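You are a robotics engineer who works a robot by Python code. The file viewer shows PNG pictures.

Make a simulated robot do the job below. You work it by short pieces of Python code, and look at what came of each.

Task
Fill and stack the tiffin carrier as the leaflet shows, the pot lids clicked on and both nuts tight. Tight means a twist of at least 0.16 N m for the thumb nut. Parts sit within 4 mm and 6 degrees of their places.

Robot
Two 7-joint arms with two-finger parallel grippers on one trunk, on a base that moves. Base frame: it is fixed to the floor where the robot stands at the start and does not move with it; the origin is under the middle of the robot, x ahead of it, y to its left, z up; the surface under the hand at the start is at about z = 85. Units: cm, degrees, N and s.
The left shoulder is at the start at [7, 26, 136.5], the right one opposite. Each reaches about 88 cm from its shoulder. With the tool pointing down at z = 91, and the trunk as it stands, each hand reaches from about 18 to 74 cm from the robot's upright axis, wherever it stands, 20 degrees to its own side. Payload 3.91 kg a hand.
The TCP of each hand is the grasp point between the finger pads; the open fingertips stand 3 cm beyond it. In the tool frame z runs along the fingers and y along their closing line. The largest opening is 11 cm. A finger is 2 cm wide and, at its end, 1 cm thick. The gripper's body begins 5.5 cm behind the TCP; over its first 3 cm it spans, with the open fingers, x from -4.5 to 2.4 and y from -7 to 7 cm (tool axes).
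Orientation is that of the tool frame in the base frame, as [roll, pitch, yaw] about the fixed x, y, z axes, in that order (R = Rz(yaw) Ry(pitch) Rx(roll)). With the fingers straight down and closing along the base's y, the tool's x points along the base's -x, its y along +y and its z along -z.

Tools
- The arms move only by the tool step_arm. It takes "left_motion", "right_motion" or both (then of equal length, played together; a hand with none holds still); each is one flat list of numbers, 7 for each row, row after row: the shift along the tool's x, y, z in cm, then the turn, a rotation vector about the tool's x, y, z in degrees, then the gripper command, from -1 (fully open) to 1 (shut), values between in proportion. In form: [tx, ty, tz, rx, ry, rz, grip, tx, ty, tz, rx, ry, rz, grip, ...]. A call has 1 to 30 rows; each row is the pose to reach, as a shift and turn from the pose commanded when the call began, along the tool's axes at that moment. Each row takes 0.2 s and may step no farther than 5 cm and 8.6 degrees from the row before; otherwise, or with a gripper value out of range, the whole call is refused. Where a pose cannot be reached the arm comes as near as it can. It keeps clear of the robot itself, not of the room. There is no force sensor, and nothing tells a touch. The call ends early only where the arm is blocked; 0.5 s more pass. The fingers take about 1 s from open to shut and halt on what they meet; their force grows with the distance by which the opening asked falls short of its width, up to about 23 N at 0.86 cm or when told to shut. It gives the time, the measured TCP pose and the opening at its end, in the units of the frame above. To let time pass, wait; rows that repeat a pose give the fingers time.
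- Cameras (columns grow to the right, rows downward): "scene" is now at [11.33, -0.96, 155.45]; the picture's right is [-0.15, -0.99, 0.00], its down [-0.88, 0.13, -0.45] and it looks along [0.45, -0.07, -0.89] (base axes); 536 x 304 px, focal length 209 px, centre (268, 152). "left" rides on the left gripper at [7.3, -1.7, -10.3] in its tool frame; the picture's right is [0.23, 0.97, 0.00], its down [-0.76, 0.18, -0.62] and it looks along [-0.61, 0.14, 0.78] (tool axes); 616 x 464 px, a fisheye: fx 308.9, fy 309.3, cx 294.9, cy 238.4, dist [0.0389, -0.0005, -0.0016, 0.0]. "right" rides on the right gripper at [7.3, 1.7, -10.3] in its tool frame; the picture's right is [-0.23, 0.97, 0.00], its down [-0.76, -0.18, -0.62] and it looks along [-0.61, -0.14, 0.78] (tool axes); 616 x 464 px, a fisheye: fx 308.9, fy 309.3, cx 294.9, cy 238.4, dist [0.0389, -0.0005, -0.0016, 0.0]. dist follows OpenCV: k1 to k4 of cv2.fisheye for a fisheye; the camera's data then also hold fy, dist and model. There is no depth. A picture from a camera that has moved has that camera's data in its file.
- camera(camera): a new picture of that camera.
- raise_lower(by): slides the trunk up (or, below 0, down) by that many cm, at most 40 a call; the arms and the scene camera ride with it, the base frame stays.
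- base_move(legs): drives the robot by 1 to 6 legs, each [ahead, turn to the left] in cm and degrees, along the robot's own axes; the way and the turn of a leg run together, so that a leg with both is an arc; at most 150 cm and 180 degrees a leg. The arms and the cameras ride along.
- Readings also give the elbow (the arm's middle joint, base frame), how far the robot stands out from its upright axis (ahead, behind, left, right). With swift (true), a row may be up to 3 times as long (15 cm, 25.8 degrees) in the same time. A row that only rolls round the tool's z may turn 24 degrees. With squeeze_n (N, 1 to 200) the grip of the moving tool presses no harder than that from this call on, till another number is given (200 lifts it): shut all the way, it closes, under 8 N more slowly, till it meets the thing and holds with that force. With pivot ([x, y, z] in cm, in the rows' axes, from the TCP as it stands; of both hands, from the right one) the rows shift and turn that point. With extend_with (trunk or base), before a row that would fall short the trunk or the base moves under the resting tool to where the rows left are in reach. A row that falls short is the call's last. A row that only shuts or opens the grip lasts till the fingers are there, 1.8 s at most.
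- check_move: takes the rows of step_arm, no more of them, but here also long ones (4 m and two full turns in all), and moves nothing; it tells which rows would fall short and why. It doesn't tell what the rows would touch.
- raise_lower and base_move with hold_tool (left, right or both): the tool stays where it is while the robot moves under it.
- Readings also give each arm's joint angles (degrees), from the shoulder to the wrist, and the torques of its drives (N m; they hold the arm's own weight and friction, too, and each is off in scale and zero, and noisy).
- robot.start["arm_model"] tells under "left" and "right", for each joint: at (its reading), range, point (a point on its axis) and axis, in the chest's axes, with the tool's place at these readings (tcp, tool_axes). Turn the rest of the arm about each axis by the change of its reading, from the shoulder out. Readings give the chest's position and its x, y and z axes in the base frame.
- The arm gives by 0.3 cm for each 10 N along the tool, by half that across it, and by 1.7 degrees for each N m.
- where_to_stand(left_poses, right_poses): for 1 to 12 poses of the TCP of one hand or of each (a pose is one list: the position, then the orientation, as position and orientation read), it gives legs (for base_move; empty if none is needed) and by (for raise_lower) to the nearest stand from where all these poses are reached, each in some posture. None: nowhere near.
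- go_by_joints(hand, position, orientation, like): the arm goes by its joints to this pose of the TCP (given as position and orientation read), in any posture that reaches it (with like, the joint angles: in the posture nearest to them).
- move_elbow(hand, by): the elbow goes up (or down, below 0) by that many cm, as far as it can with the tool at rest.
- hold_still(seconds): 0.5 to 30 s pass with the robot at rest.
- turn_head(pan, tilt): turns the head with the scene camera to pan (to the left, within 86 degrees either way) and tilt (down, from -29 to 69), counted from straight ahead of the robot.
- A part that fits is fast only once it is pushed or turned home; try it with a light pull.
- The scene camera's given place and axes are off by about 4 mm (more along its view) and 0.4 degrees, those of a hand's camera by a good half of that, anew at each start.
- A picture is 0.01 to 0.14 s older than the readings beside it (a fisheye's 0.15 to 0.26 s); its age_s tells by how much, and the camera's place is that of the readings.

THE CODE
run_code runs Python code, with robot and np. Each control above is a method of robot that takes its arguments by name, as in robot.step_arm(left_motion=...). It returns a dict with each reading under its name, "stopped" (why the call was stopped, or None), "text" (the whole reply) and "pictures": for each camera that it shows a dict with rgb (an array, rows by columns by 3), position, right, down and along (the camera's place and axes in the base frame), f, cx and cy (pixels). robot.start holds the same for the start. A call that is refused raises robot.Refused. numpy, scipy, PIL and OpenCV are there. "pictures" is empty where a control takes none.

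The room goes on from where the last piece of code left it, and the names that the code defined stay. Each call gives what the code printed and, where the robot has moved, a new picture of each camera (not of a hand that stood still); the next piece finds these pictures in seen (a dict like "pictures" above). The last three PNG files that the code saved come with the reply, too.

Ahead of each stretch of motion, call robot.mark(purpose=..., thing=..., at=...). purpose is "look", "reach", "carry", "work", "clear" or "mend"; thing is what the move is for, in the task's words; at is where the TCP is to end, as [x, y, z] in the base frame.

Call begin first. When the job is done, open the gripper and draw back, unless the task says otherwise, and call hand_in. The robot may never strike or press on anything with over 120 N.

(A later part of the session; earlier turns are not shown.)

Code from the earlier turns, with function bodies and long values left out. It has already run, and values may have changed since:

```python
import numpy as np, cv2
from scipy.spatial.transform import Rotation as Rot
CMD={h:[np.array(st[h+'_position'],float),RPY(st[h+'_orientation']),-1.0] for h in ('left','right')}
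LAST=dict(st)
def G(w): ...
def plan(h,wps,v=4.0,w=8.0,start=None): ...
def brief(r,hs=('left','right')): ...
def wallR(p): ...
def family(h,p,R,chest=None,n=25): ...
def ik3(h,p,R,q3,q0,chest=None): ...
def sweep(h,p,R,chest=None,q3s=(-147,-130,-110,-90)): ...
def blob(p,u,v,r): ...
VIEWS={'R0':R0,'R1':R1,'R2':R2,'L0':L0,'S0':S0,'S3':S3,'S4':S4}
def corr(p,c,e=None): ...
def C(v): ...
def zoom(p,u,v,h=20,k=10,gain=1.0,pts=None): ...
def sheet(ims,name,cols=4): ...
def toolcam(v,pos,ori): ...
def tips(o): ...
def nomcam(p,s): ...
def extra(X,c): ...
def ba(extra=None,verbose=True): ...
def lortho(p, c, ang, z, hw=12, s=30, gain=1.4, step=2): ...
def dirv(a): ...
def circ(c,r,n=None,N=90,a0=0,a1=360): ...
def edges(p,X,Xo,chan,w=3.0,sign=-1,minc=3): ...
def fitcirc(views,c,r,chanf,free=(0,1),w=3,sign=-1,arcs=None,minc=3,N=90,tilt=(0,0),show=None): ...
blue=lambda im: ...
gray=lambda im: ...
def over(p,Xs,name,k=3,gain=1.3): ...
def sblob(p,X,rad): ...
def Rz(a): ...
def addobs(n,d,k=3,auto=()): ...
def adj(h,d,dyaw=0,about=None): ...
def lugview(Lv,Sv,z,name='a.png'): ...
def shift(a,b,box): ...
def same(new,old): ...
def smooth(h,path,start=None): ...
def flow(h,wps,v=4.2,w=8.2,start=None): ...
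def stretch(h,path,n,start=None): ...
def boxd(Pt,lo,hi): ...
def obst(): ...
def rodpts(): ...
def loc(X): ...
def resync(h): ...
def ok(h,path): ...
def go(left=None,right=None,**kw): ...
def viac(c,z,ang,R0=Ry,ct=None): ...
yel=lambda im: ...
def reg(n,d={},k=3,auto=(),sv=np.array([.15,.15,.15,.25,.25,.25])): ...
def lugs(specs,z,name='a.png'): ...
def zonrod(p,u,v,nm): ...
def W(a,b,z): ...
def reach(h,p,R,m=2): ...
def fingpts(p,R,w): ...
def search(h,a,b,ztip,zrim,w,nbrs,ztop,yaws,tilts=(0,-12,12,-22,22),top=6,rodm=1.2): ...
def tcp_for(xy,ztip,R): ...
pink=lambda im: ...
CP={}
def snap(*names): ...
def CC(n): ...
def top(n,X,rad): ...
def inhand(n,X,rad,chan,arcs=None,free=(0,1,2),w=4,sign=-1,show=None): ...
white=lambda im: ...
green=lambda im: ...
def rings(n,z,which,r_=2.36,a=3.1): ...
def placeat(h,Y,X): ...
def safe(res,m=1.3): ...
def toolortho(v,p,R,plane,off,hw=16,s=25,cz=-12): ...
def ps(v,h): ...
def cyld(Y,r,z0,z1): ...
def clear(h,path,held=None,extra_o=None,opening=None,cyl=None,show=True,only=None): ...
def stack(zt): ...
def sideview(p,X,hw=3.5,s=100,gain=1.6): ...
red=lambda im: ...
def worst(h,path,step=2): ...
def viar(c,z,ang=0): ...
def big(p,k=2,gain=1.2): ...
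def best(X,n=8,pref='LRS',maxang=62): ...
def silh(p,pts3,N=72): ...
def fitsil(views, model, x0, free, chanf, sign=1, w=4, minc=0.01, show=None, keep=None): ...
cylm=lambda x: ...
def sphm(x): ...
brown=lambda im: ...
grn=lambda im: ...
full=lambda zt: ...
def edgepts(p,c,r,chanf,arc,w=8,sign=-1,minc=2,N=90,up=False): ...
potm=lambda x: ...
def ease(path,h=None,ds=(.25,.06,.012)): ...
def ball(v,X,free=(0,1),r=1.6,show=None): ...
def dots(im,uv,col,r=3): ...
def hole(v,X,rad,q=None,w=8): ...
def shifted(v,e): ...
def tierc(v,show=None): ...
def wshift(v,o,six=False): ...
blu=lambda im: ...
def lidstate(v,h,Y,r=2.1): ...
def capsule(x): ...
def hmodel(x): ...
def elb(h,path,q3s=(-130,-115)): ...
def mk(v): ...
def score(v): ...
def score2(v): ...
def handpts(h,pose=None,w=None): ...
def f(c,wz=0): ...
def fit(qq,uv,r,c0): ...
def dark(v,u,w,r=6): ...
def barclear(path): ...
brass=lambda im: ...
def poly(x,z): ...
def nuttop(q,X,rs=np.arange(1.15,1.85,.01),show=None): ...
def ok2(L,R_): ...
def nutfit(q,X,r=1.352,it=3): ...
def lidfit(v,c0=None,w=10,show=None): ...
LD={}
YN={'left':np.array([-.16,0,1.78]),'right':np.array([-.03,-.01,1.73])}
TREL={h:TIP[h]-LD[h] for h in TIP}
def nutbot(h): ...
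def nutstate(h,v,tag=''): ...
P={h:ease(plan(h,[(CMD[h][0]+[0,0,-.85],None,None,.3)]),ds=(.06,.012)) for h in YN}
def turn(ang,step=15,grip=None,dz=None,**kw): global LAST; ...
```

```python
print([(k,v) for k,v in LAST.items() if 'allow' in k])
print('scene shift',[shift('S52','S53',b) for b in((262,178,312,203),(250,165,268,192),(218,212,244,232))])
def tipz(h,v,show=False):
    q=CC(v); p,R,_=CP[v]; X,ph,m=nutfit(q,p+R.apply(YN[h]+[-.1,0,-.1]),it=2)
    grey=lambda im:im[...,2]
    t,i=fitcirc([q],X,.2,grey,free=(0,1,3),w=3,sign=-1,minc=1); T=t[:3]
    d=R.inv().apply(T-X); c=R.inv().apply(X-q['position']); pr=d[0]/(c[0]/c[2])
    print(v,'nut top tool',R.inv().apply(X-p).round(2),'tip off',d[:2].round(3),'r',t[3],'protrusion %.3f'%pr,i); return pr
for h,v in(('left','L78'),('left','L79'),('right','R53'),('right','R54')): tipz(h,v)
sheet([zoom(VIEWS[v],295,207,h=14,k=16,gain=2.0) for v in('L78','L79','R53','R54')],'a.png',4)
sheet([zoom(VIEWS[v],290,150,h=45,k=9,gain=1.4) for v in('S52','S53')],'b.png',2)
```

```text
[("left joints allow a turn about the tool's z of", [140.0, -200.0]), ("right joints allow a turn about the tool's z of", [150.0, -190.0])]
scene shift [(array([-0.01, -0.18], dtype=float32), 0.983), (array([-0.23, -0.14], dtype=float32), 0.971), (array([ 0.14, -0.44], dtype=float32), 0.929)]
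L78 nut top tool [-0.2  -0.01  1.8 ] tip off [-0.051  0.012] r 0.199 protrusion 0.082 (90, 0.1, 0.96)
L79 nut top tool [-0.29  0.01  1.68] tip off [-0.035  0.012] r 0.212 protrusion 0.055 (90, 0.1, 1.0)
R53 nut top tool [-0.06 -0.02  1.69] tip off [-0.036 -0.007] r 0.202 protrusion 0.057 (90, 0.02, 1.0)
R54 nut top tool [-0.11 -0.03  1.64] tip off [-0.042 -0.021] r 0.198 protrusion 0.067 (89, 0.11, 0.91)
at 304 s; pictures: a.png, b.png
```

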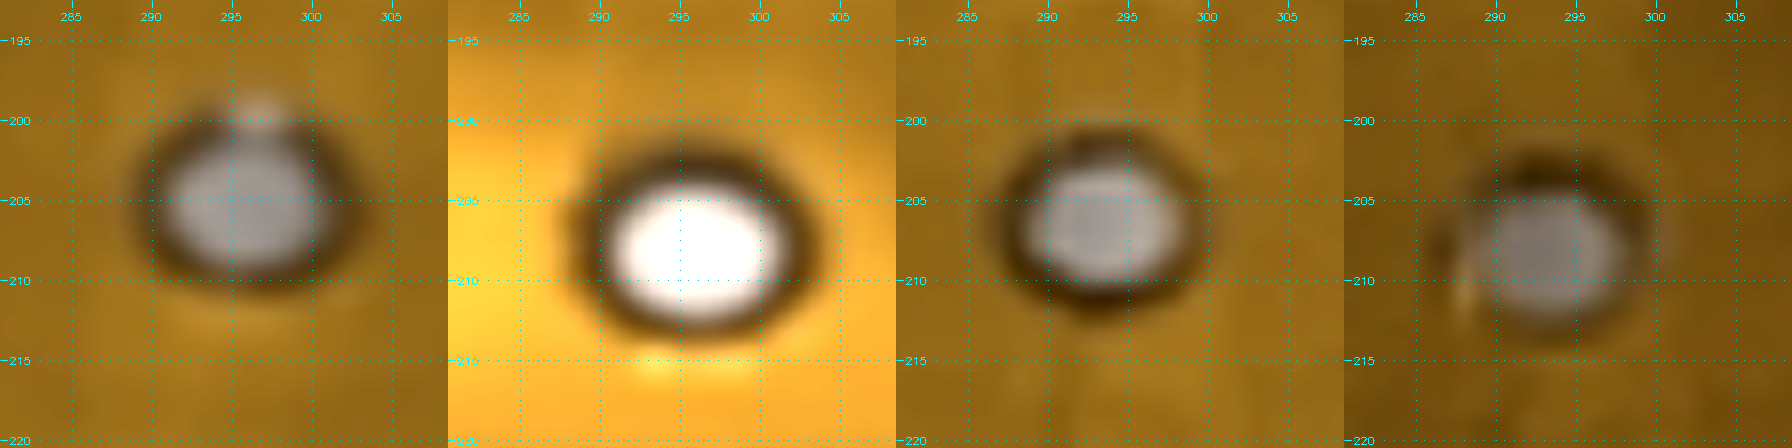

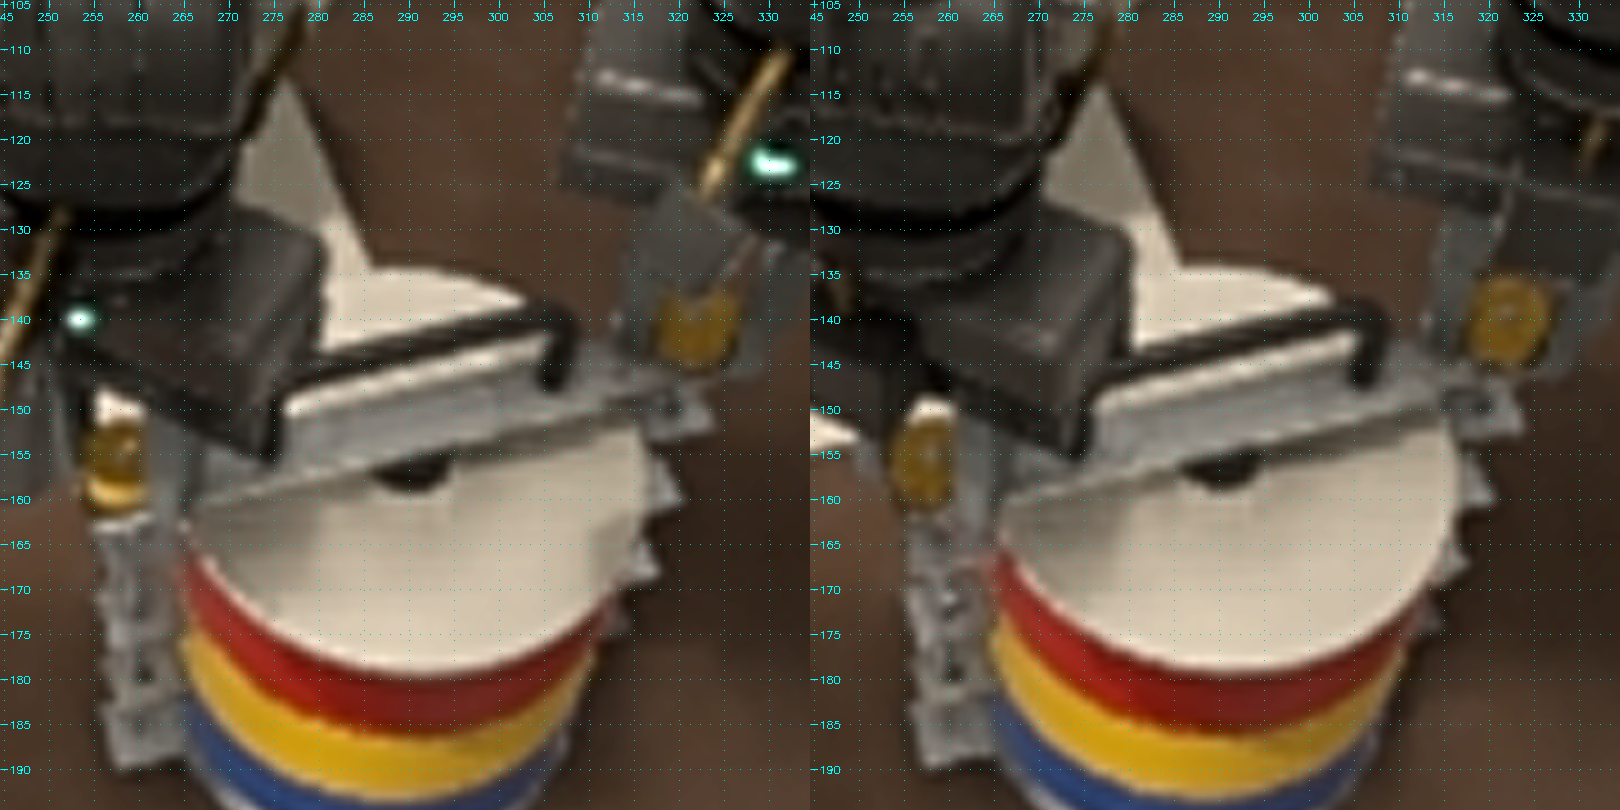

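```python
def turn(ang,step=15,grip=None,**kw):
    """ang: dict hand->degrees clockwise seen from above"""
    global LAST
    M=max(abs(a) for a in ang.values()); n=int(np.ceil((M-4)/step)); f=np.r_[np.arange(1,n+1)/n*(1-4/M),1-.8/M,1]; a={}
    for h,A_ in ang.items():
        g=CMD[h][2] if grip is None else grip[h]
        a[h+'_motion']=[float(x) for t in f for x in(0,0,0,0,0,A_*t,g)]
    c=robot.check_move(**a)['text']
    if 'every row is in reach' not in c: raise RuntimeError(c)
    r=robot.step_arm(**a,**kw); LAST=r
    for h,A_ in ang.items(): CMD[h]=[CMD[h][0],CMD[h][1]*Rot.from_rotvec([0,0,np.radians(A_)]),CMD[h][2] if grip is None else grip[h]]
    brief(r,ang.keys()); print('stopped',r['stopped'],'tq',{h:r[h+'_joint torques'] for h in ang},[v for k,v in r.items() if 'allow' in k])
    if r['stopped']: print(r['text'][:600])
    return r
r=turn({'left':135,'right':135}); snap('L80','R55','S54')
sheet([zoom(VIEWS[v],296,195,h=50,k=8,gain=1.7) for v in('L80','R55')],'a.png',2)
tipz('left','L80'); tipz('right','R55'); nutstate('left','L80'); nutstate('right','R55')
```

```text
left t 306.8 pos [43.76, -3.02, 108.34] ori [-179.7, 0.2, -171.6] open 2.68 err [-0.13 -0.21  0.33] q [112.0, -11.0, -125.3, 101.1, -47.3, 14.0, -151.0]
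right t 306.8 pos [46.7, -22.38, 108.4] ori [180.0, 0.5, -159.7] open 2.68 err [-0.03  0.07  0.28] q [102.3, 31.8, -114.3, 116.2, -69.3, 1.3, 152.3]
stopped None tq {'left': [16.62, 3.55, 1.43, -0.69, -0.67, -0.31, 0.17], 'right': [15.6, 1.31, 7.83, -0.07, -0.32, 0.0, 0.08]} [[30.0, -330.0], [20.0, -330.0]]
L80 nut top tool [-0.25  0.01  1.64] tip off [-0.097  0.011] r 0.201 protrusion 0.154 (90, 0.1, 0.91)
R55 nut top tool [-0.1  -0.02  1.57] tip off [-0.076 -0.018] r 0.196 protrusion 0.120 (90, 0.1, 1.0)
L80 lid [ -0.26  -0.2  102.06] (55, 0.18, 0.96)
   left tip-bore [-0.24 -0.08  1.77] nut tool [-0.25  0.02  1.64] px [296.2 207.4] ph 7.6 0.011 tq [16.62, 3.55, 1.43, -0.69, -0.67, -0.31, 0.17]
R55 lid [-1.000e-01  3.000e-01  1.024e+02] (51, 0.19, 0.75)
   right tip-bore [ 0.43 -0.03  1.96] nut tool [-0.09 -0.02  1.56] px [293.5 208.2] ph 21.8 0.01 tq [15.6, 1.31, 7.83, -0.07, -0.32, 0.0, 0.08]
at 307 s; pictures: scene, right, left, a.png
```

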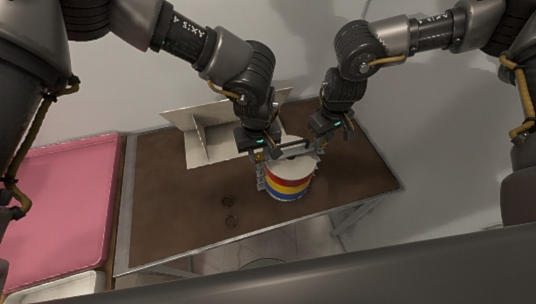

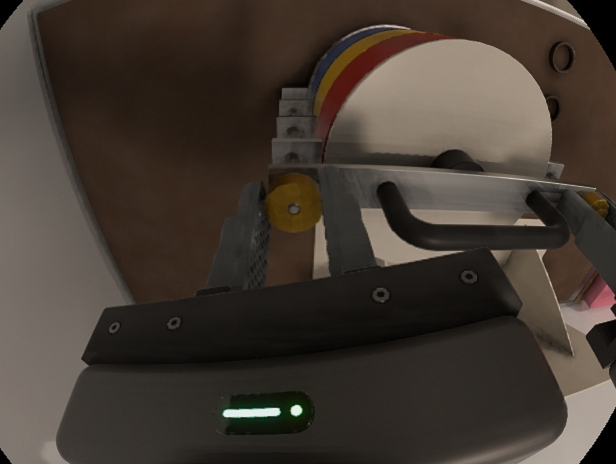

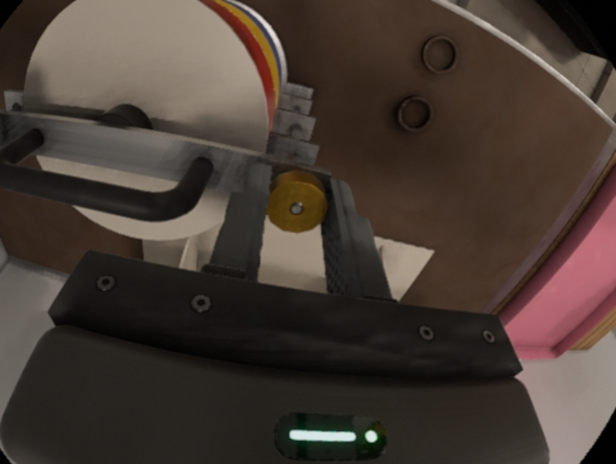

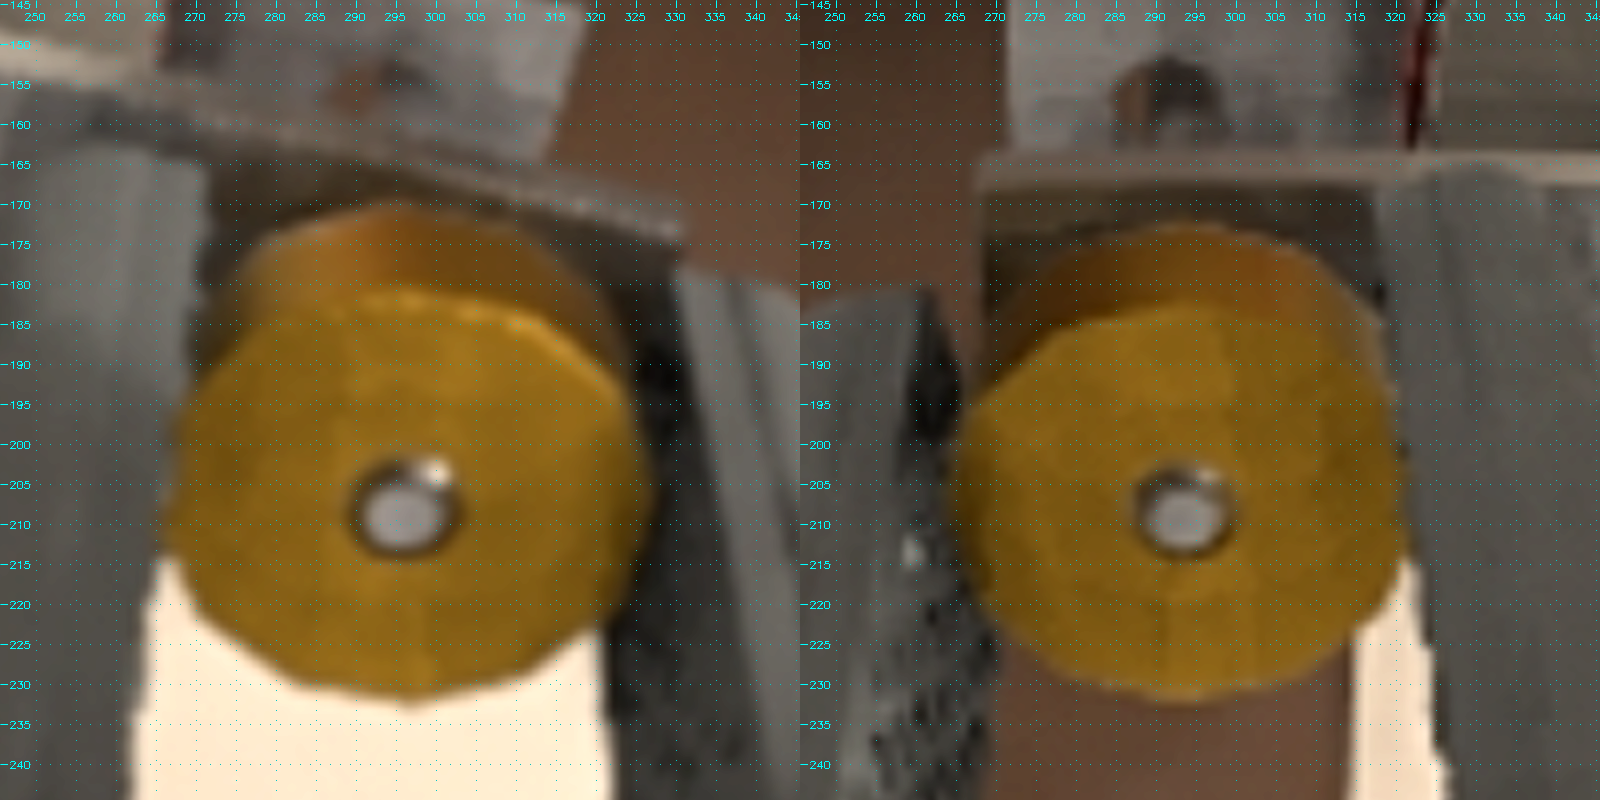

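```python
def unwind(hs,up,ang=300,w=3.7):
    go(quiet=True,**{h:plan(h,[(CMD[h][0]+[0,0,up[h]],None,w)]) for h in hs}) if False else None
    go(quiet=True,**{h:[(CMD[h][0]+[0,0,min(up[h],.3)],CMD[h][1],CMD[h][2]),(CMD[h][0]+[0,0,min(up[h],.3)],CMD[h][1],G(w)),(CMD[h][0]+[0,0,up[h]],CMD[h][1],G(w))] for h in hs})
    return turn({h:-ang for h in hs},step=23.5)
unwind(['left','right'],{'left':.5,'right':.5}); snap('L81','R56','S55')
for h,v in(('left','L81'),('right','R56')): tipz(h,v); nutstate(h,v)
sheet([zoom(VIEWS[v],296,195,h=50,k=8,gain=1.7) for v in('L81','R56')],'a.png',2)
```

```text
left t 311.5 pos [43.96, -2.82, 108.58] ori [179.9, 0.2, 128.0] open 3.64 err [ 0.07 -0.01  0.07] q [99.6, -5.2, -107.5, 98.4, -70.6, 6.6, 141.3]
right t 311.5 pos [46.6, -22.54, 108.66] ori [179.8, 0.0, 139.8] open 3.67 err [-0.13 -0.09  0.04] q [109.3, 28.7, -125.5, 116.8, -59.5, 3.9, -145.8]
stopped None tq {'left': [18.96, 1.97, 4.72, -0.81, -0.06, -0.21, 0.24], 'right': [18.47, 0.72, 9.99, -1.12, -0.07, 0.09, 0.12]} [[290.0, -30.0], [320.0, -30.0]]
L81 nut top tool [-0.34 -0.15  1.7 ] tip off [-0.082  0.022] r 0.201 protrusion 0.129 (90, 0.2, 0.88)
L81 lid [ 1.6000e-01 -1.0000e-01  1.0236e+02] (42, 0.59, 0.52)
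   left tip-bore [-0.02 -0.33  1.58] nut tool [-0.34 -0.15  1.69] px [292.1 207.7] ph 9.4 0.008 tq [18.96, 1.97, 4.72, -0.81, -0.06, -0.21, 0.24]
R56 nut top tool [0.04 0.04 1.79] tip off [-0.062 -0.014] r 0.198 protrusion 0.101 (90, 0.09, 1.0)
R56 lid [-1.2000e-01 -4.0000e-02  1.0237e+02] (38, 0.11, 1.0)
   right tip-bore [ 0.1  -0.04  1.44] nut tool [0.05 0.04 1.78] px [294.2 203. ] ph 21.1 0.006 tq [18.47, 0.72, 9.99, -1.12, -0.07, 0.09, 0.12]
at 312 s; pictures: scene, right, left, a.png
```

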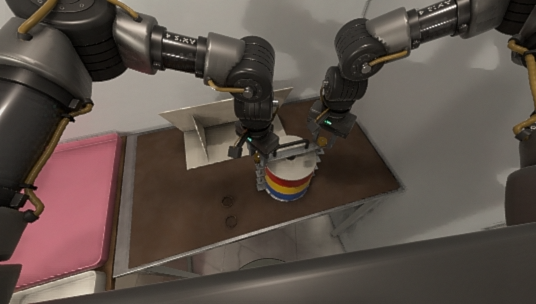

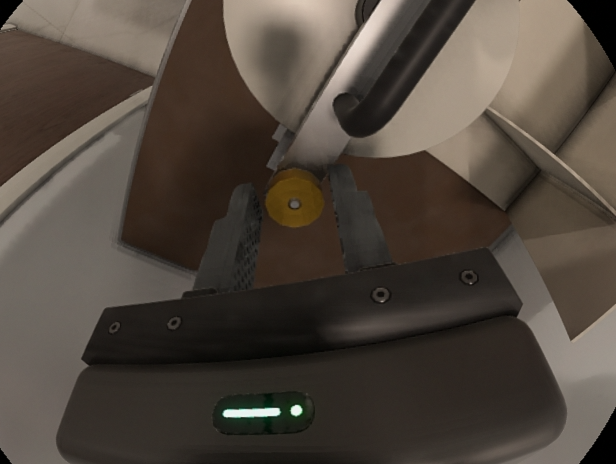

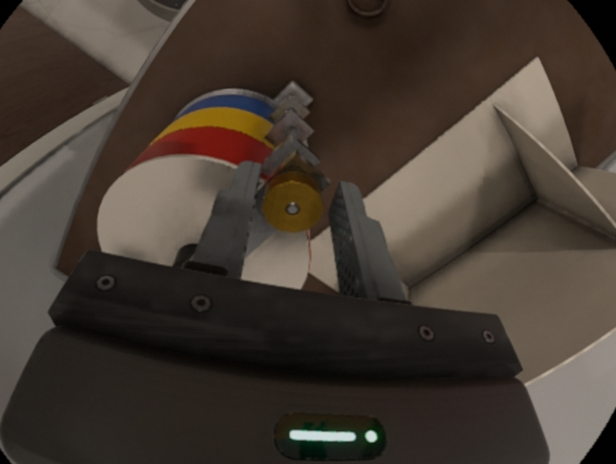

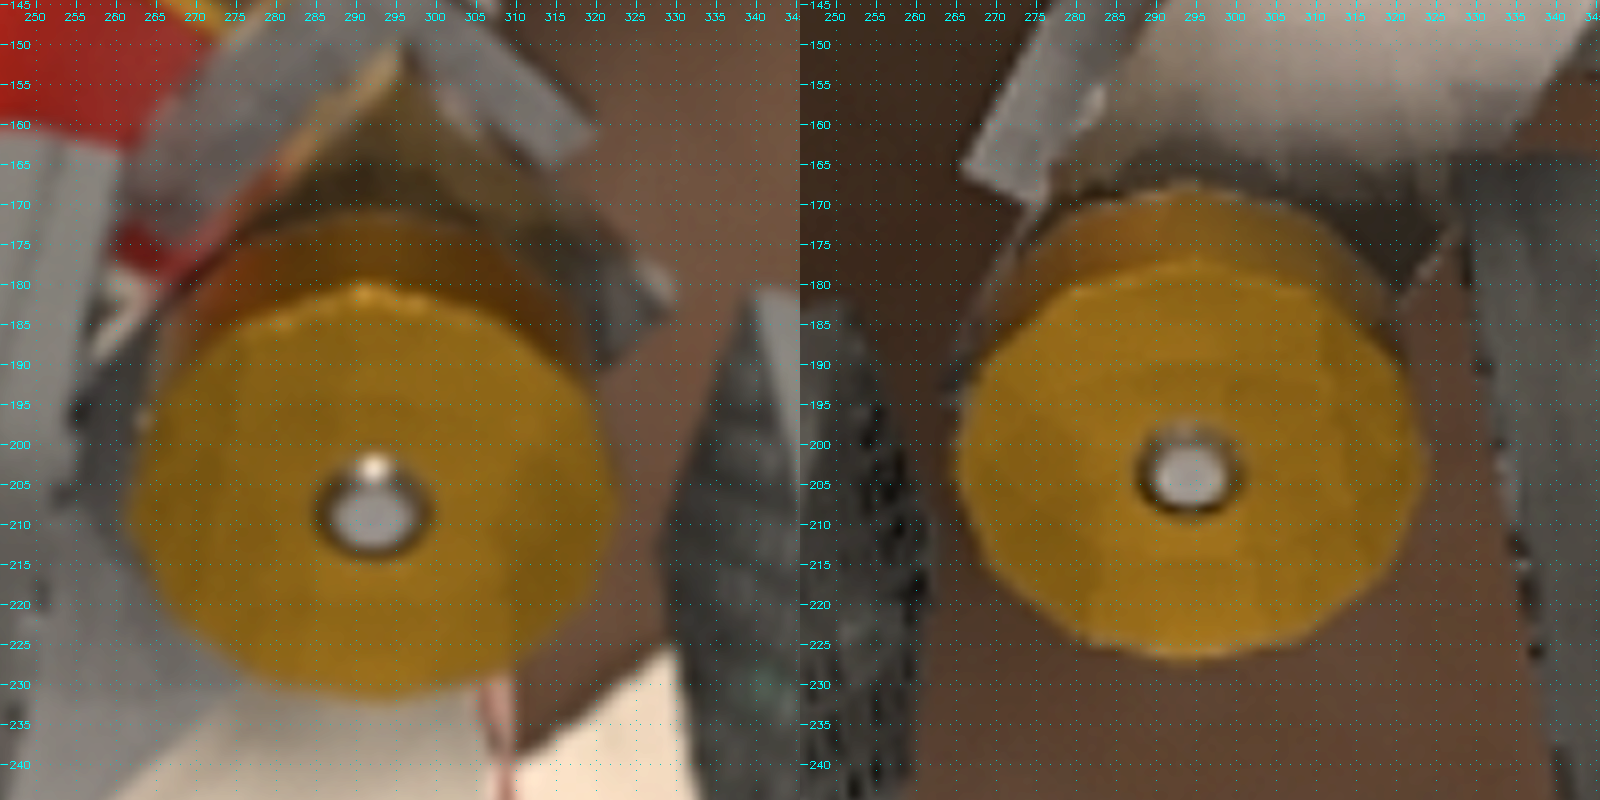

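```python
import inspect
snap('L82','R57','S56')
tipz('left','L82'); tipz('right','R57')
from PIL import Image
a=np.concatenate([VIEWS['L82']['rgb'],VIEWS['R57']['rgb']],1).astype(np.uint8)
Image.fromarray(a).resize((1848,696)).save('/tmp/a.png')
```

```text
L82 nut top tool [-0.33 -0.15  1.68] tip off [-0.082  0.021] r 0.202 protrusion 0.128 (90, 0.19, 0.87)
R57 nut top tool [0.04 0.04 1.79] tip off [-0.063 -0.015] r 0.197 protrusion 0.103 (90, 0.01, 1.0)
at 312 s; pictures: a.png
```

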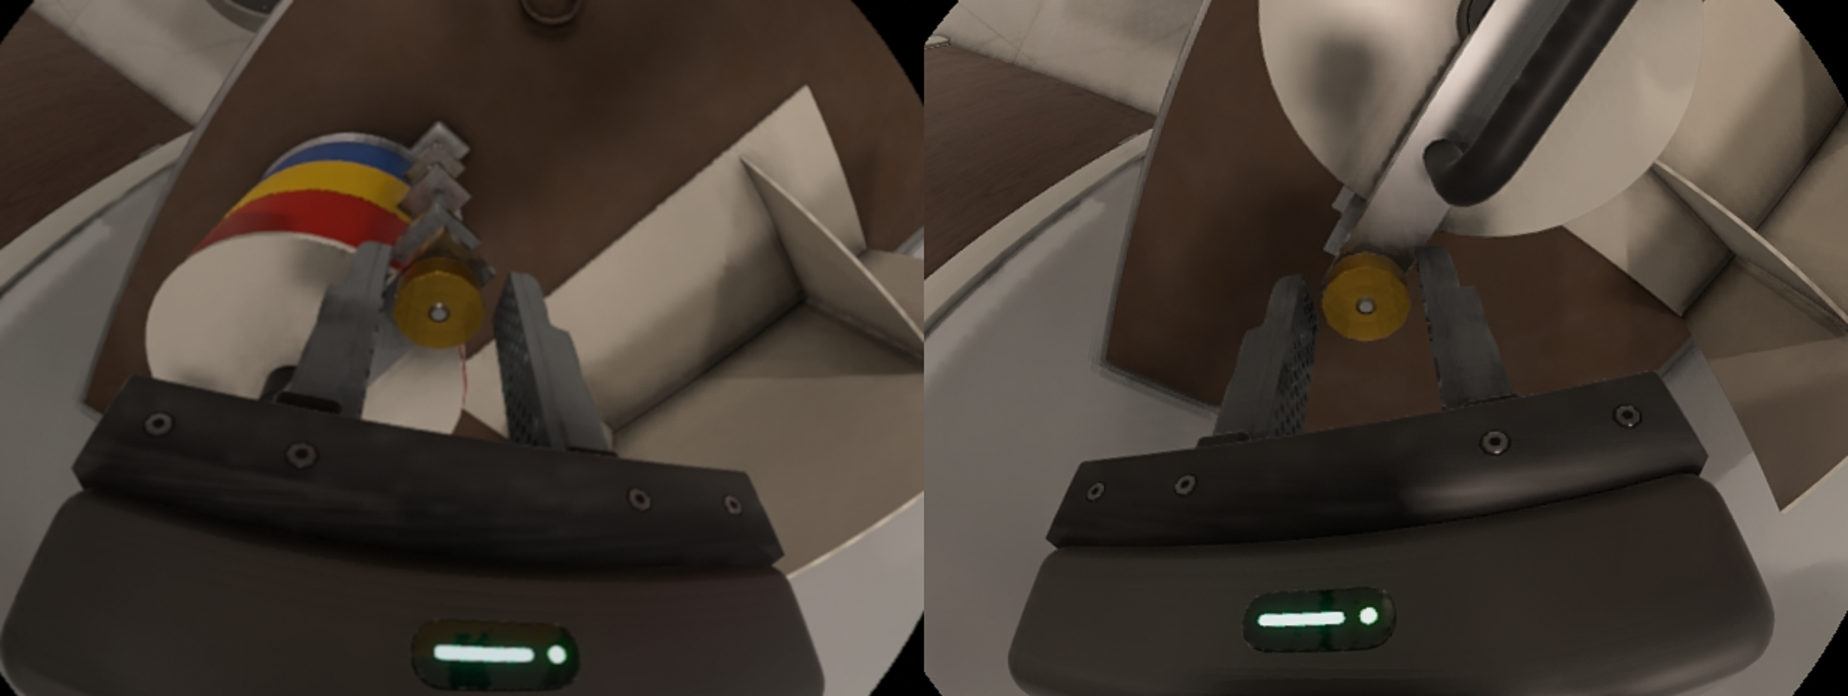

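```python
robot.mark(purpose='work',thing='thumb nuts',at=[43.9,-2.9,108.4])
pl=CMD['left'][0]+CMD['left'][1].apply([-0.08,-0.15,-0.15]); pr=CMD['right'][0]+CMD['right'][1].apply([0.1,0.05,-0.04])
print(pl,pr)
Rl,Rr=CMD['left'][1],CMD['right'][1]
go(left=[(pl,Rl,CMD['left'][2]),(pl,Rl,1.0),(pl-[0,0,.22],Rl,1.0)],right=[(pr,Rr,CMD['right'][2]),(pr,Rr,1.0),(pr-[0,0,.22],Rr,1.0)],squeeze_n=16)
snap('L83','R58')
tipz('left','L83'); tipz('right','R58')
print(nutfit(CC('L83'),CP['L83'][0]+CP['L83'][1].apply(YN['left']))[1:],nutfit(CC('R58'),CP['R58'][0]+CP['R58'][1].apply(YN['right']))[1:])
print(LAST['left_joint torques'],LAST['right_joint torques'],[v for k,v in LAST.items() if 'allow' in k])
```

```text
[ 43.81836633  -2.9611583  108.664     ] [ 46.68608535 -22.34536703 108.656     ]
left t 313.0 pos [44.0, -3.03, 108.65] ori [179.8, 0.2, 128.0] open 2.69 err [ 0.18 -0.07  0.21] q [99.7, -5.6, -107.3, 98.0, -70.8, 6.8, 141.3]
right t 313.0 pos [46.63, -22.34, 108.71] ori [179.8, 0.0, 139.9] open 2.67 err [-0.06  0.01  0.27] q [109.1, 28.6, -125.4, 116.7, -59.5, 3.9, -145.9]
L83 nut top tool [-0.13 -0.01  1.86] tip off [ 0.024 -0.019] r 0.296 protrusion -0.040 (90, 0.2, 0.86)
R58 nut top tool [ 0.01 -0.01  1.7 ] tip off [-0.076 -0.015] r 0.193 protrusion 0.123 (90, 0.09, 1.0)
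(np.float64(7.9), 0.009) (np.float64(21.0), 0.007)
[17.33, 1.66, 4.01, 0.2, 0.03, -0.12, 0.24] [16.55, 0.86, 8.41, 0.5, 0.12, 0.09, 0.21] [[280.0, -30.0], [320.0, -30.0]]
at 313 s; pictures: scene, right, left
```

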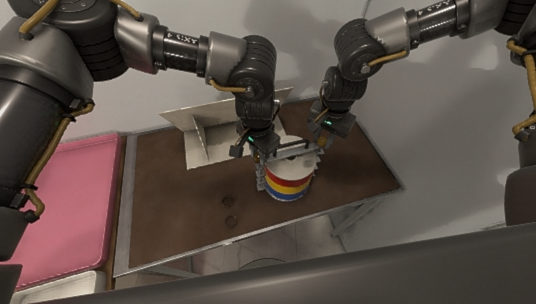

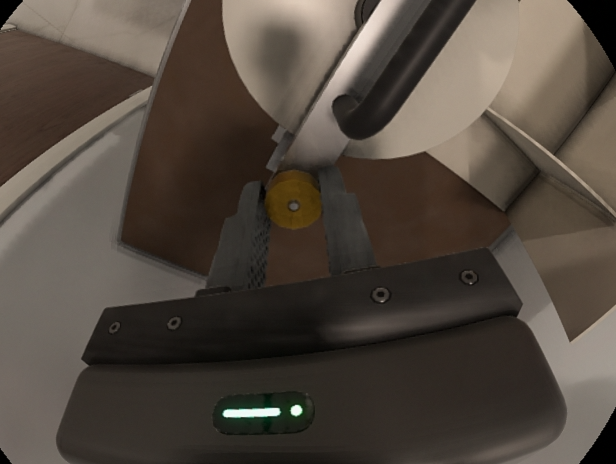

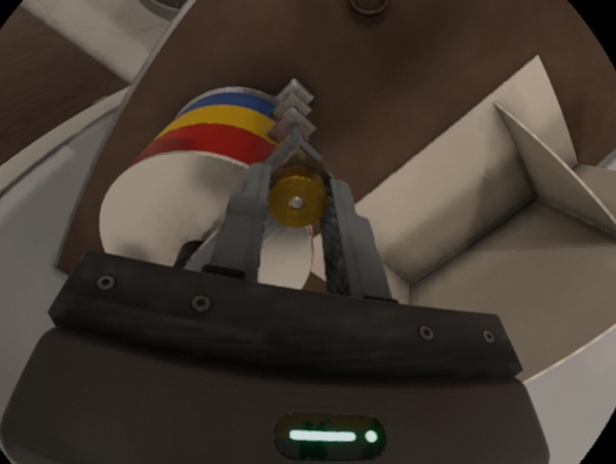

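```python
sheet([zoom(CC('L82'),293,203,h=36,k=7,gain=1.8),zoom(CC('L83'),296,198,h=36,k=7,gain=1.8),zoom(CC('R58'),293,200,h=36,k=7,gain=1.8)],'/tmp/a.png',3)
print(YN)
```

```text
{'left': array([-0.16,  0.  ,  1.78]), 'right': array([-0.03, -0.01,  1.73])}
at 313 s; pictures: a.png
```

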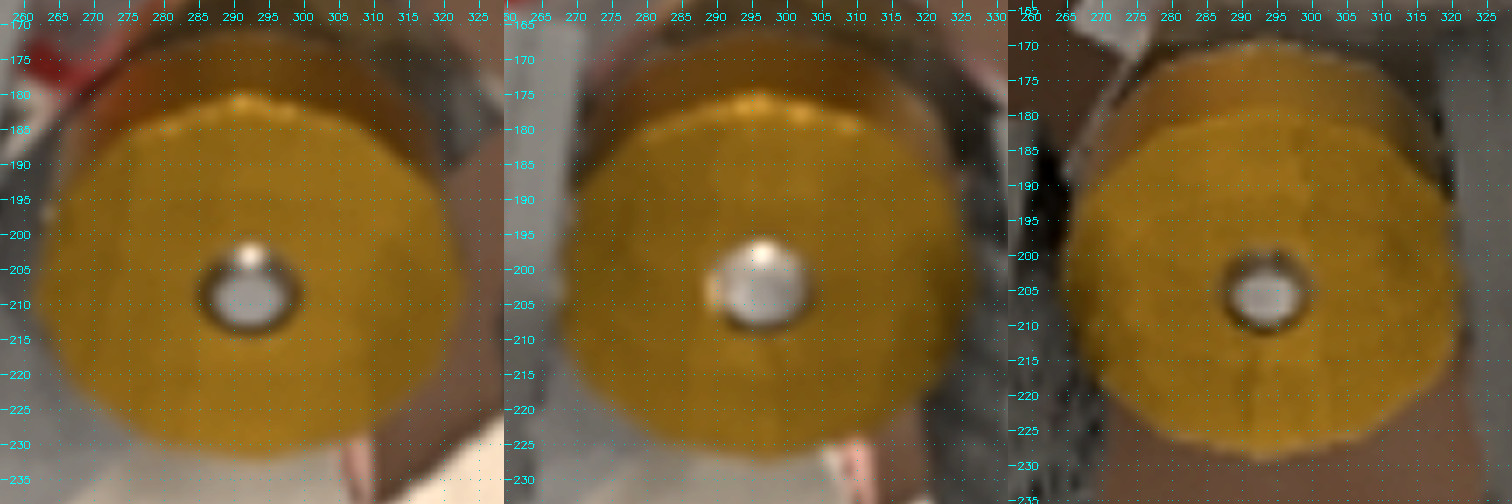

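```python
turn({'left':280,'right':295})
snap('L84','R59','S57')
for h,v in (('left','L84'),('right','R59')):
    try:
        tipz(h,v); print(nutfit(CC(v),CP[v][0]+CP[v][1].apply(YN[h]))[1:])
    except Exception as e: print(e)
print(shift('S52','S57',(262,178,312,203)))
sheet([zoom(CC('L84'),296,198,h=50,k=6,gain=1.8),zoom(CC('R59'),293,200,h=50,k=6,gain=1.8)],'/tmp/a.png',2)
```

```text
left t 317.9 pos [43.92, -2.99, 108.45] ori [-179.9, 0.2, -151.9] open 2.69 err [ 0.1  -0.03  0.01] q [111.1, -10.0, -122.6, 100.8, -50.8, 14.0, -132.2]
right t 317.9 pos [46.72, -22.4, 108.49] ori [-179.9, 0.0, -155.3] open 2.67 err [ 0.03 -0.05  0.05] q [101.4, 32.1, -111.8, 116.1, -71.8, 1.8, 147.6]
stopped None tq {'left': [16.5, 2.14, 4.39, -0.23, 0.96, 0.14, 0.23], 'right': [16.48, 0.45, 10.84, -0.54, 0.42, -0.12, 0.16]} [[50.0, -310.0], [20.0, -320.0]]
L84 nut top tool [-0.13 -0.    1.84] tip off [-0.125  0.019] r 0.204 protrusion 0.205 (90, 0.11, 1.0)
(np.float64(27.6), 0.012)
R59 nut top tool [-0.05 -0.03  1.78] tip off [-0.105 -0.029] r 0.201 protrusion 0.169 (90, 0.1, 1.0)
(np.float64(27.3), 0.033)
(array([0.11, 0.08], dtype=float32), 0.976)
at 318 s; pictures: scene, right, left, a.png
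```

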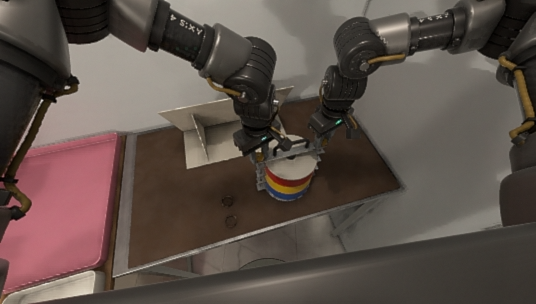

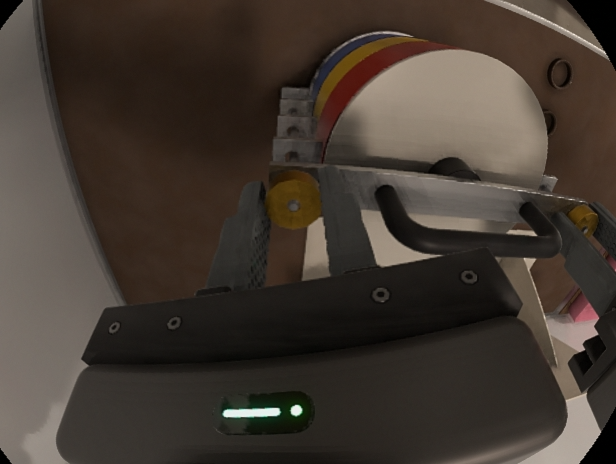

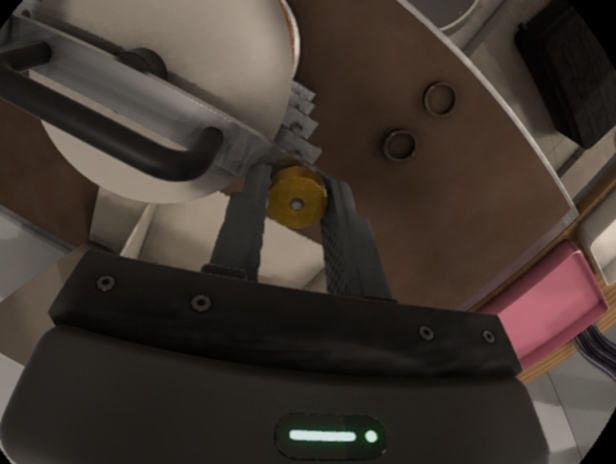

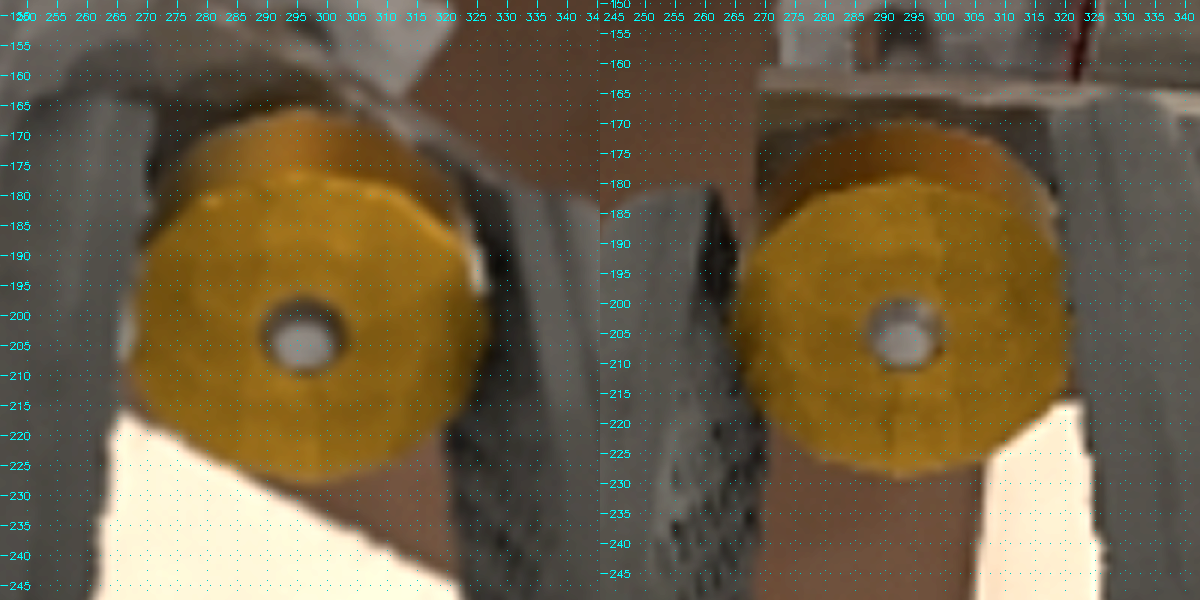

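```python
sheet([zoom(CC('R59'),580,215,h=32,k=10,gain=1.8),zoom(CC('S57'),258,152,h=16,k=20,gain=1.8),zoom(CC('S57'),320,142,h=16,k=20,gain=1.8)],'/tmp/a.png',3)
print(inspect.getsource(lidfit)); print(LD,TREL)
for h,vs in (('left',['L82','L83','L84']),('right',['R57','R58','R59'])):
    for v in vs:
        X,ph,m=nutfit(CC(v),CP[v][0]+CP[v][1].apply(YN[h]))
        try: c=lidfit(v,LD[h],10)
        except Exception as e: c=None; print(e)
        print(v,'nut',X.round(2),'lid',c, 'nut-lid z',None if c is None else round(X[2]-c[2],2))
```

```text
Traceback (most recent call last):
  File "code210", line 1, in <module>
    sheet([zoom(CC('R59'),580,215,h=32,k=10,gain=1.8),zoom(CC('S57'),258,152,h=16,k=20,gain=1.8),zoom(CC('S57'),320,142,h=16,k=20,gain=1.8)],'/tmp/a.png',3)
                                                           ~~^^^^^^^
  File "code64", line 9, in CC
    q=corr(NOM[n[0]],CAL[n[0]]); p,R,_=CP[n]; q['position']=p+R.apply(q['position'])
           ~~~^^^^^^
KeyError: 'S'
at 318 s; pictures: none, as the robot has not moved
```

```python
sheet([zoom(CC('R59'),580,215,h=32,k=10,gain=1.8),zoom(VIEWS['S57'],258,152,h=16,k=20,gain=1.8),zoom(VIEWS['S57'],320,142,h=16,k=20,gain=1.8)],'/tmp/a.png',3)
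print(LD,TREL)
for h,vs in (('left',['L82','L83','L84']),('right',['R57','R58','R59'])):
    for v in vs:
        X,ph,m=nutfit(CC(v),CP[v][0]+CP[v][1].apply(YN[h]))
        try: c=lidfit(v,LD[h],10)
        except Exception as e: c=None; print(e)
        print(v,'nut',X.round(2),'lid',c, 'nut-lid z',None if c is None else round(X[2]-c[2],2))
```

```text
{'left': array([ 45.236, -13.059, 102.363]), 'right': array([ 45.255, -12.778, 102.372])} {'left': array([-1.26790329,  9.79694138,  4.45      ]), 'right': array([ 1.59451346, -9.73468964,  4.45      ])}
L82 lid [ 1.6000e-01 -1.0000e-01  1.0237e+02] (42, 0.63, 0.48)
L82 nut [ 43.97  -3.17 106.83] lid [ 45.236 -13.059 102.374] nut-lid z 4.45
L83 lid [ 5.0000e-02 -1.7000e-01  1.0215e+02] (43, 0.77, 0.44)
L83 nut [ 43.89  -3.07 106.59] lid [ 45.155 -12.957 102.153] nut-lid z 4.44
L84 lid [-1.4000e-01 -1.0000e-02  1.0225e+02] (37, 0.1, 0.89)
L84 nut [ 43.94  -2.9  106.6 ] lid [ 45.287 -12.748 102.247] nut-lid z 4.36
R57 lid [-1.2000e-01 -4.0000e-02  1.0237e+02] (38, 0.11, 1.0)
R57 nut [ 46.73 -22.39 106.83] lid [ 45.255 -12.777 102.373] nut-lid z 4.46
R58 lid [-1.4000e-01 -8.0000e-02  1.0224e+02] (39, 0.11, 0.92)
R58 nut [ 46.67 -22.35 106.73] lid [ 45.216 -12.761 102.243] nut-lid z 4.49
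R59 lid [-1.800e-01  2.000e-02  1.026e+02] (47, 0.18, 0.83)
R59 nut [ 45.94 -22.49 107.53] lid [ 45.303 -12.704 102.6  ] nut-lid z 4.93
at 318 s; pictures: a.png
```

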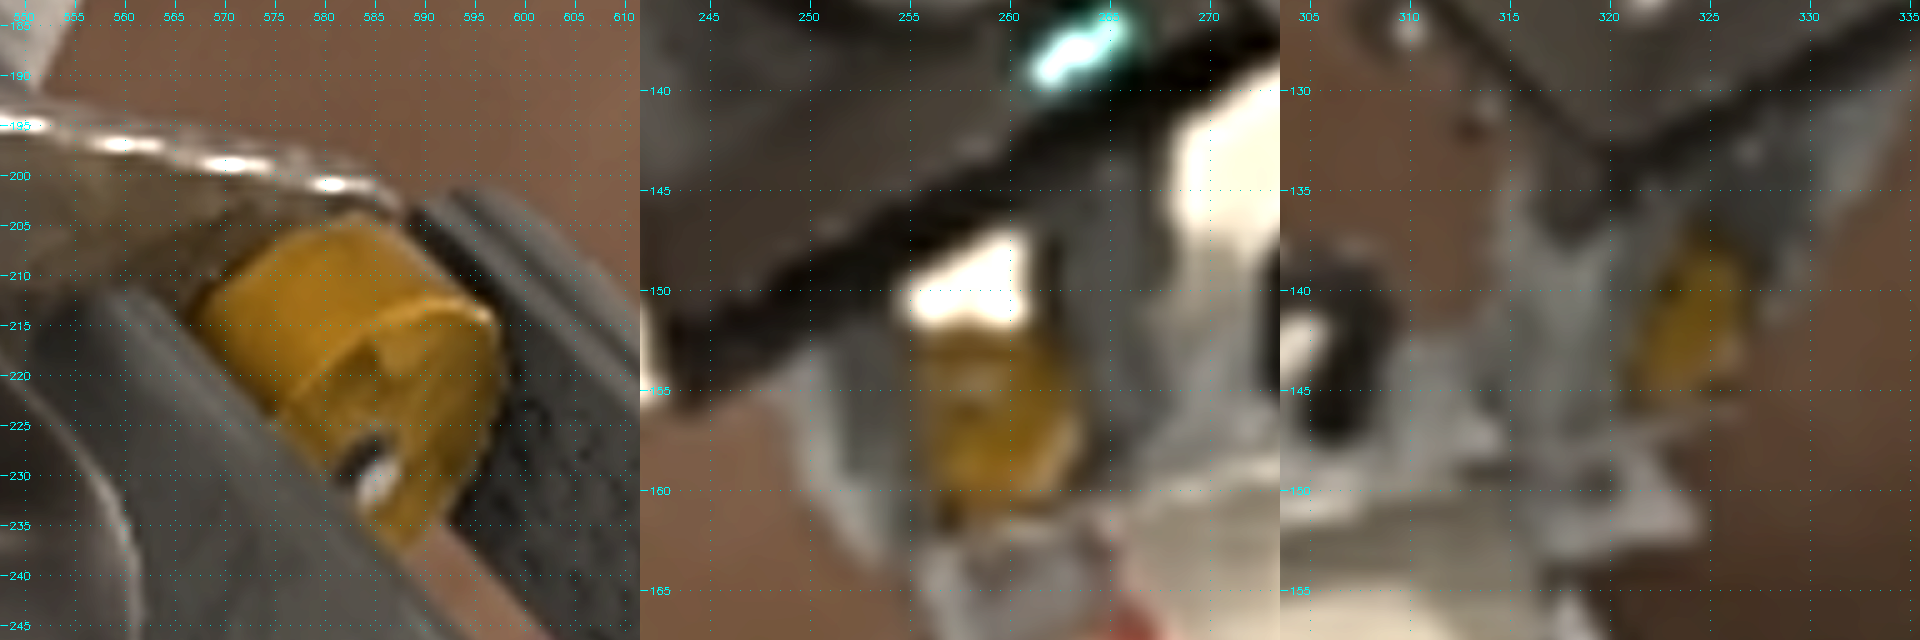

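```python
NV={'L':85,'R':60,'S':58}
def nxt(k):
    n=k+str(NV[k]); NV[k]+=1; return n
def look(hs=('left','right'),scene=True):
    out={}
    for h in hs:
        v=nxt(h[0].upper()); snap(v); out[h]=v
        try:
            tipz(h,v); X,ph,m=nutfit(CC(v),CP[v][0]+CP[v][1].apply(YN[h]+[-.1,0,-.1]),it=2); print('   ph',ph,m,'J7 tq',LAST[h+'_joint torques'][6])
        except Exception as e: print(v,'fit failed',e)
    if scene:
        s=nxt('S'); snap(s); print(s,'carrier shift px',shift('S52',s,(262,178,312,203)))
    return out
def regrip(ang,dz,w=3.7):
    hs=list(ang)
    go(quiet=True,**{h:[(CMD[h][0],CMD[h][1],G(w))] for h in hs})
    turn({h:-ang[h] for h in hs},step=23.5)
def shut(dz,sq=16):
    go(**{h:[(CMD[h][0]+[0,0,dz[h]],CMD[h][1],CMD[h][2]),(CMD[h][0]+[0,0,dz[h]],CMD[h][1],1.0)] for h in dz},squeeze_n=sq)
regrip({'left':290,'right':305},0)
v=look(scene=False)
```

```text
left t 322.2 pos [43.76, -2.98, 108.34] ori [179.9, 0.2, 138.0] open 3.67 err [-0.06 -0.02 -0.1 ] q [99.0, -5.3, -106.6, 98.0, -71.6, 6.4, 151.1]
right t 322.2 pos [46.72, -22.25, 108.35] ori [179.8, 0.0, 150.0] open 3.67 err [ 0.03  0.1  -0.09] q [109.6, 28.0, -126.3, 116.8, -58.6, 4.0, -155.6]
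stopped None tq {'left': [19.46, 2.13, 4.71, -0.93, -0.19, -0.22, 0.21], 'right': [18.05, 1.3, 9.14, -0.69, -0.04, -0.04, 0.14]} [[300.0, -20.0], [330.0, -20.0]]
L85 nut top tool [-0.19  0.03  1.65] tip off [0.012 0.021] r 0.293 protrusion -0.019 (90, 0.19, 0.84)
   ph 28.1 0.011 J7 tq 0.21
R60 nut top tool [-0.05 -0.09  1.59] tip off [-0.115 -0.029] r 0.195 protrusion 0.184 (90, 0.09, 1.0)
   ph 26.1 0.006 J7 tq 0.14
at 322 s; pictures: scene, right, left
```

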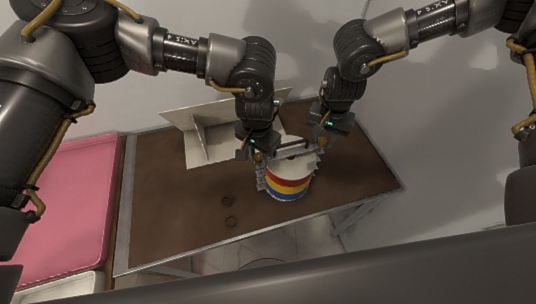

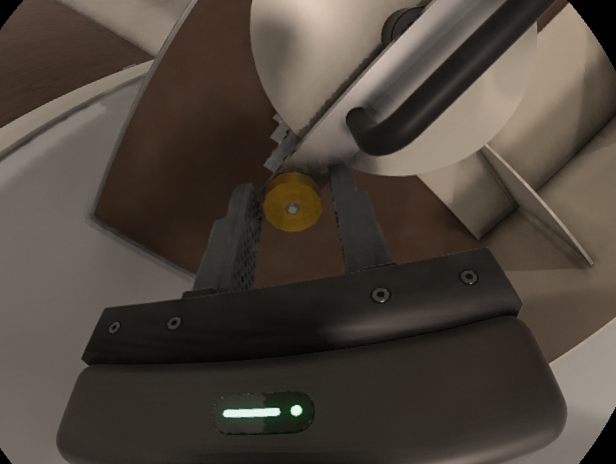

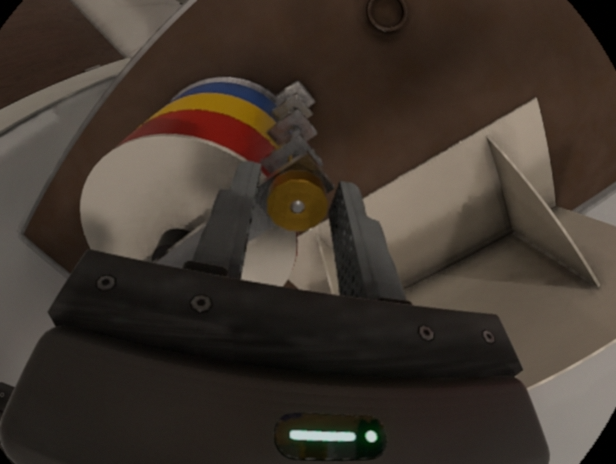

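```python
def shut(up,dn,sq=16):
    go(**{h:[(CMD[h][0]+[0,0,up[h]],CMD[h][1],CMD[h][2]),(CMD[h][0]+[0,0,up[h]],CMD[h][1],1.0),(CMD[h][0]+[0,0,up[h]-dn],CMD[h][1],1.0)] for h in up},squeeze_n=sq)
shut({'left':.18,'right':.22},.18)
print([v for k,v in LAST.items() if 'allow' in k])
turn({'left':295,'right':315})
v=look()
sheet([zoom(CC(v['left']),296,198,h=50,k=6,gain=1.8),zoom(CC(v['right']),293,200,h=50,k=6,gain=1.8)],'/tmp/a.png',2)
```

```text
left t 323.8 pos [43.92, -3.05, 108.59] ori [179.9, 0.3, 138.0] open 2.71 err [ 0.1  -0.09  0.15] q [99.2, -5.2, -106.4, 98.1, -71.7, 6.4, 151.1]
right t 323.8 pos [46.59, -22.41, 108.5] ori [-179.9, -0.1, 149.9] open 2.67 err [-0.1  -0.06  0.02] q [109.8, 28.1, -126.2, 116.7, -58.9, 4.4, -155.7]
[[300.0, -20.0], [330.0, -20.0]]
left t 328.7 pos [43.96, -2.97, 108.42] ori [179.9, 0.0, -156.9] open 2.71 err [ 0.14 -0.01 -0.02] q [111.3, -10.4, -123.1, 100.6, -50.3, 14.4, -137.1]
right t 328.7 pos [46.61, -22.4, 108.53] ori [-180.0, 0.1, -164.8] open 2.69 err [-0.08 -0.05  0.05] q [101.4, 32.1, -111.9, 115.9, -71.7, 1.9, 157.2]
stopped None tq {'left': [18.42, 3.08, 4.19, -2.8, 0.68, -0.52, 0.2], 'right': [17.72, 1.39, 11.47, -0.13, 0.23, -0.02, 0.1]} [[40.0, -320.0], [10.0, -330.0]]
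L86 nut top tool [-0.18  0.02  1.9 ] tip off [-0.203  0.023] r 0.205 protrusion 0.331 (90, 0.1, 0.99)
   ph 4.0 0.009 J7 tq 0.2
R61 nut top tool [-0.04 -0.26  2.05] tip off [-0.042  0.159] r 0.267 protrusion 0.070 (48, 0.11, 0.71)
   ph 25.7 0.044 J7 tq 0.1
S58 carrier shift px (array([-0.01, -0.04], dtype=float32), 0.979)
at 329 s; pictures: scene, right, left, a.png
```

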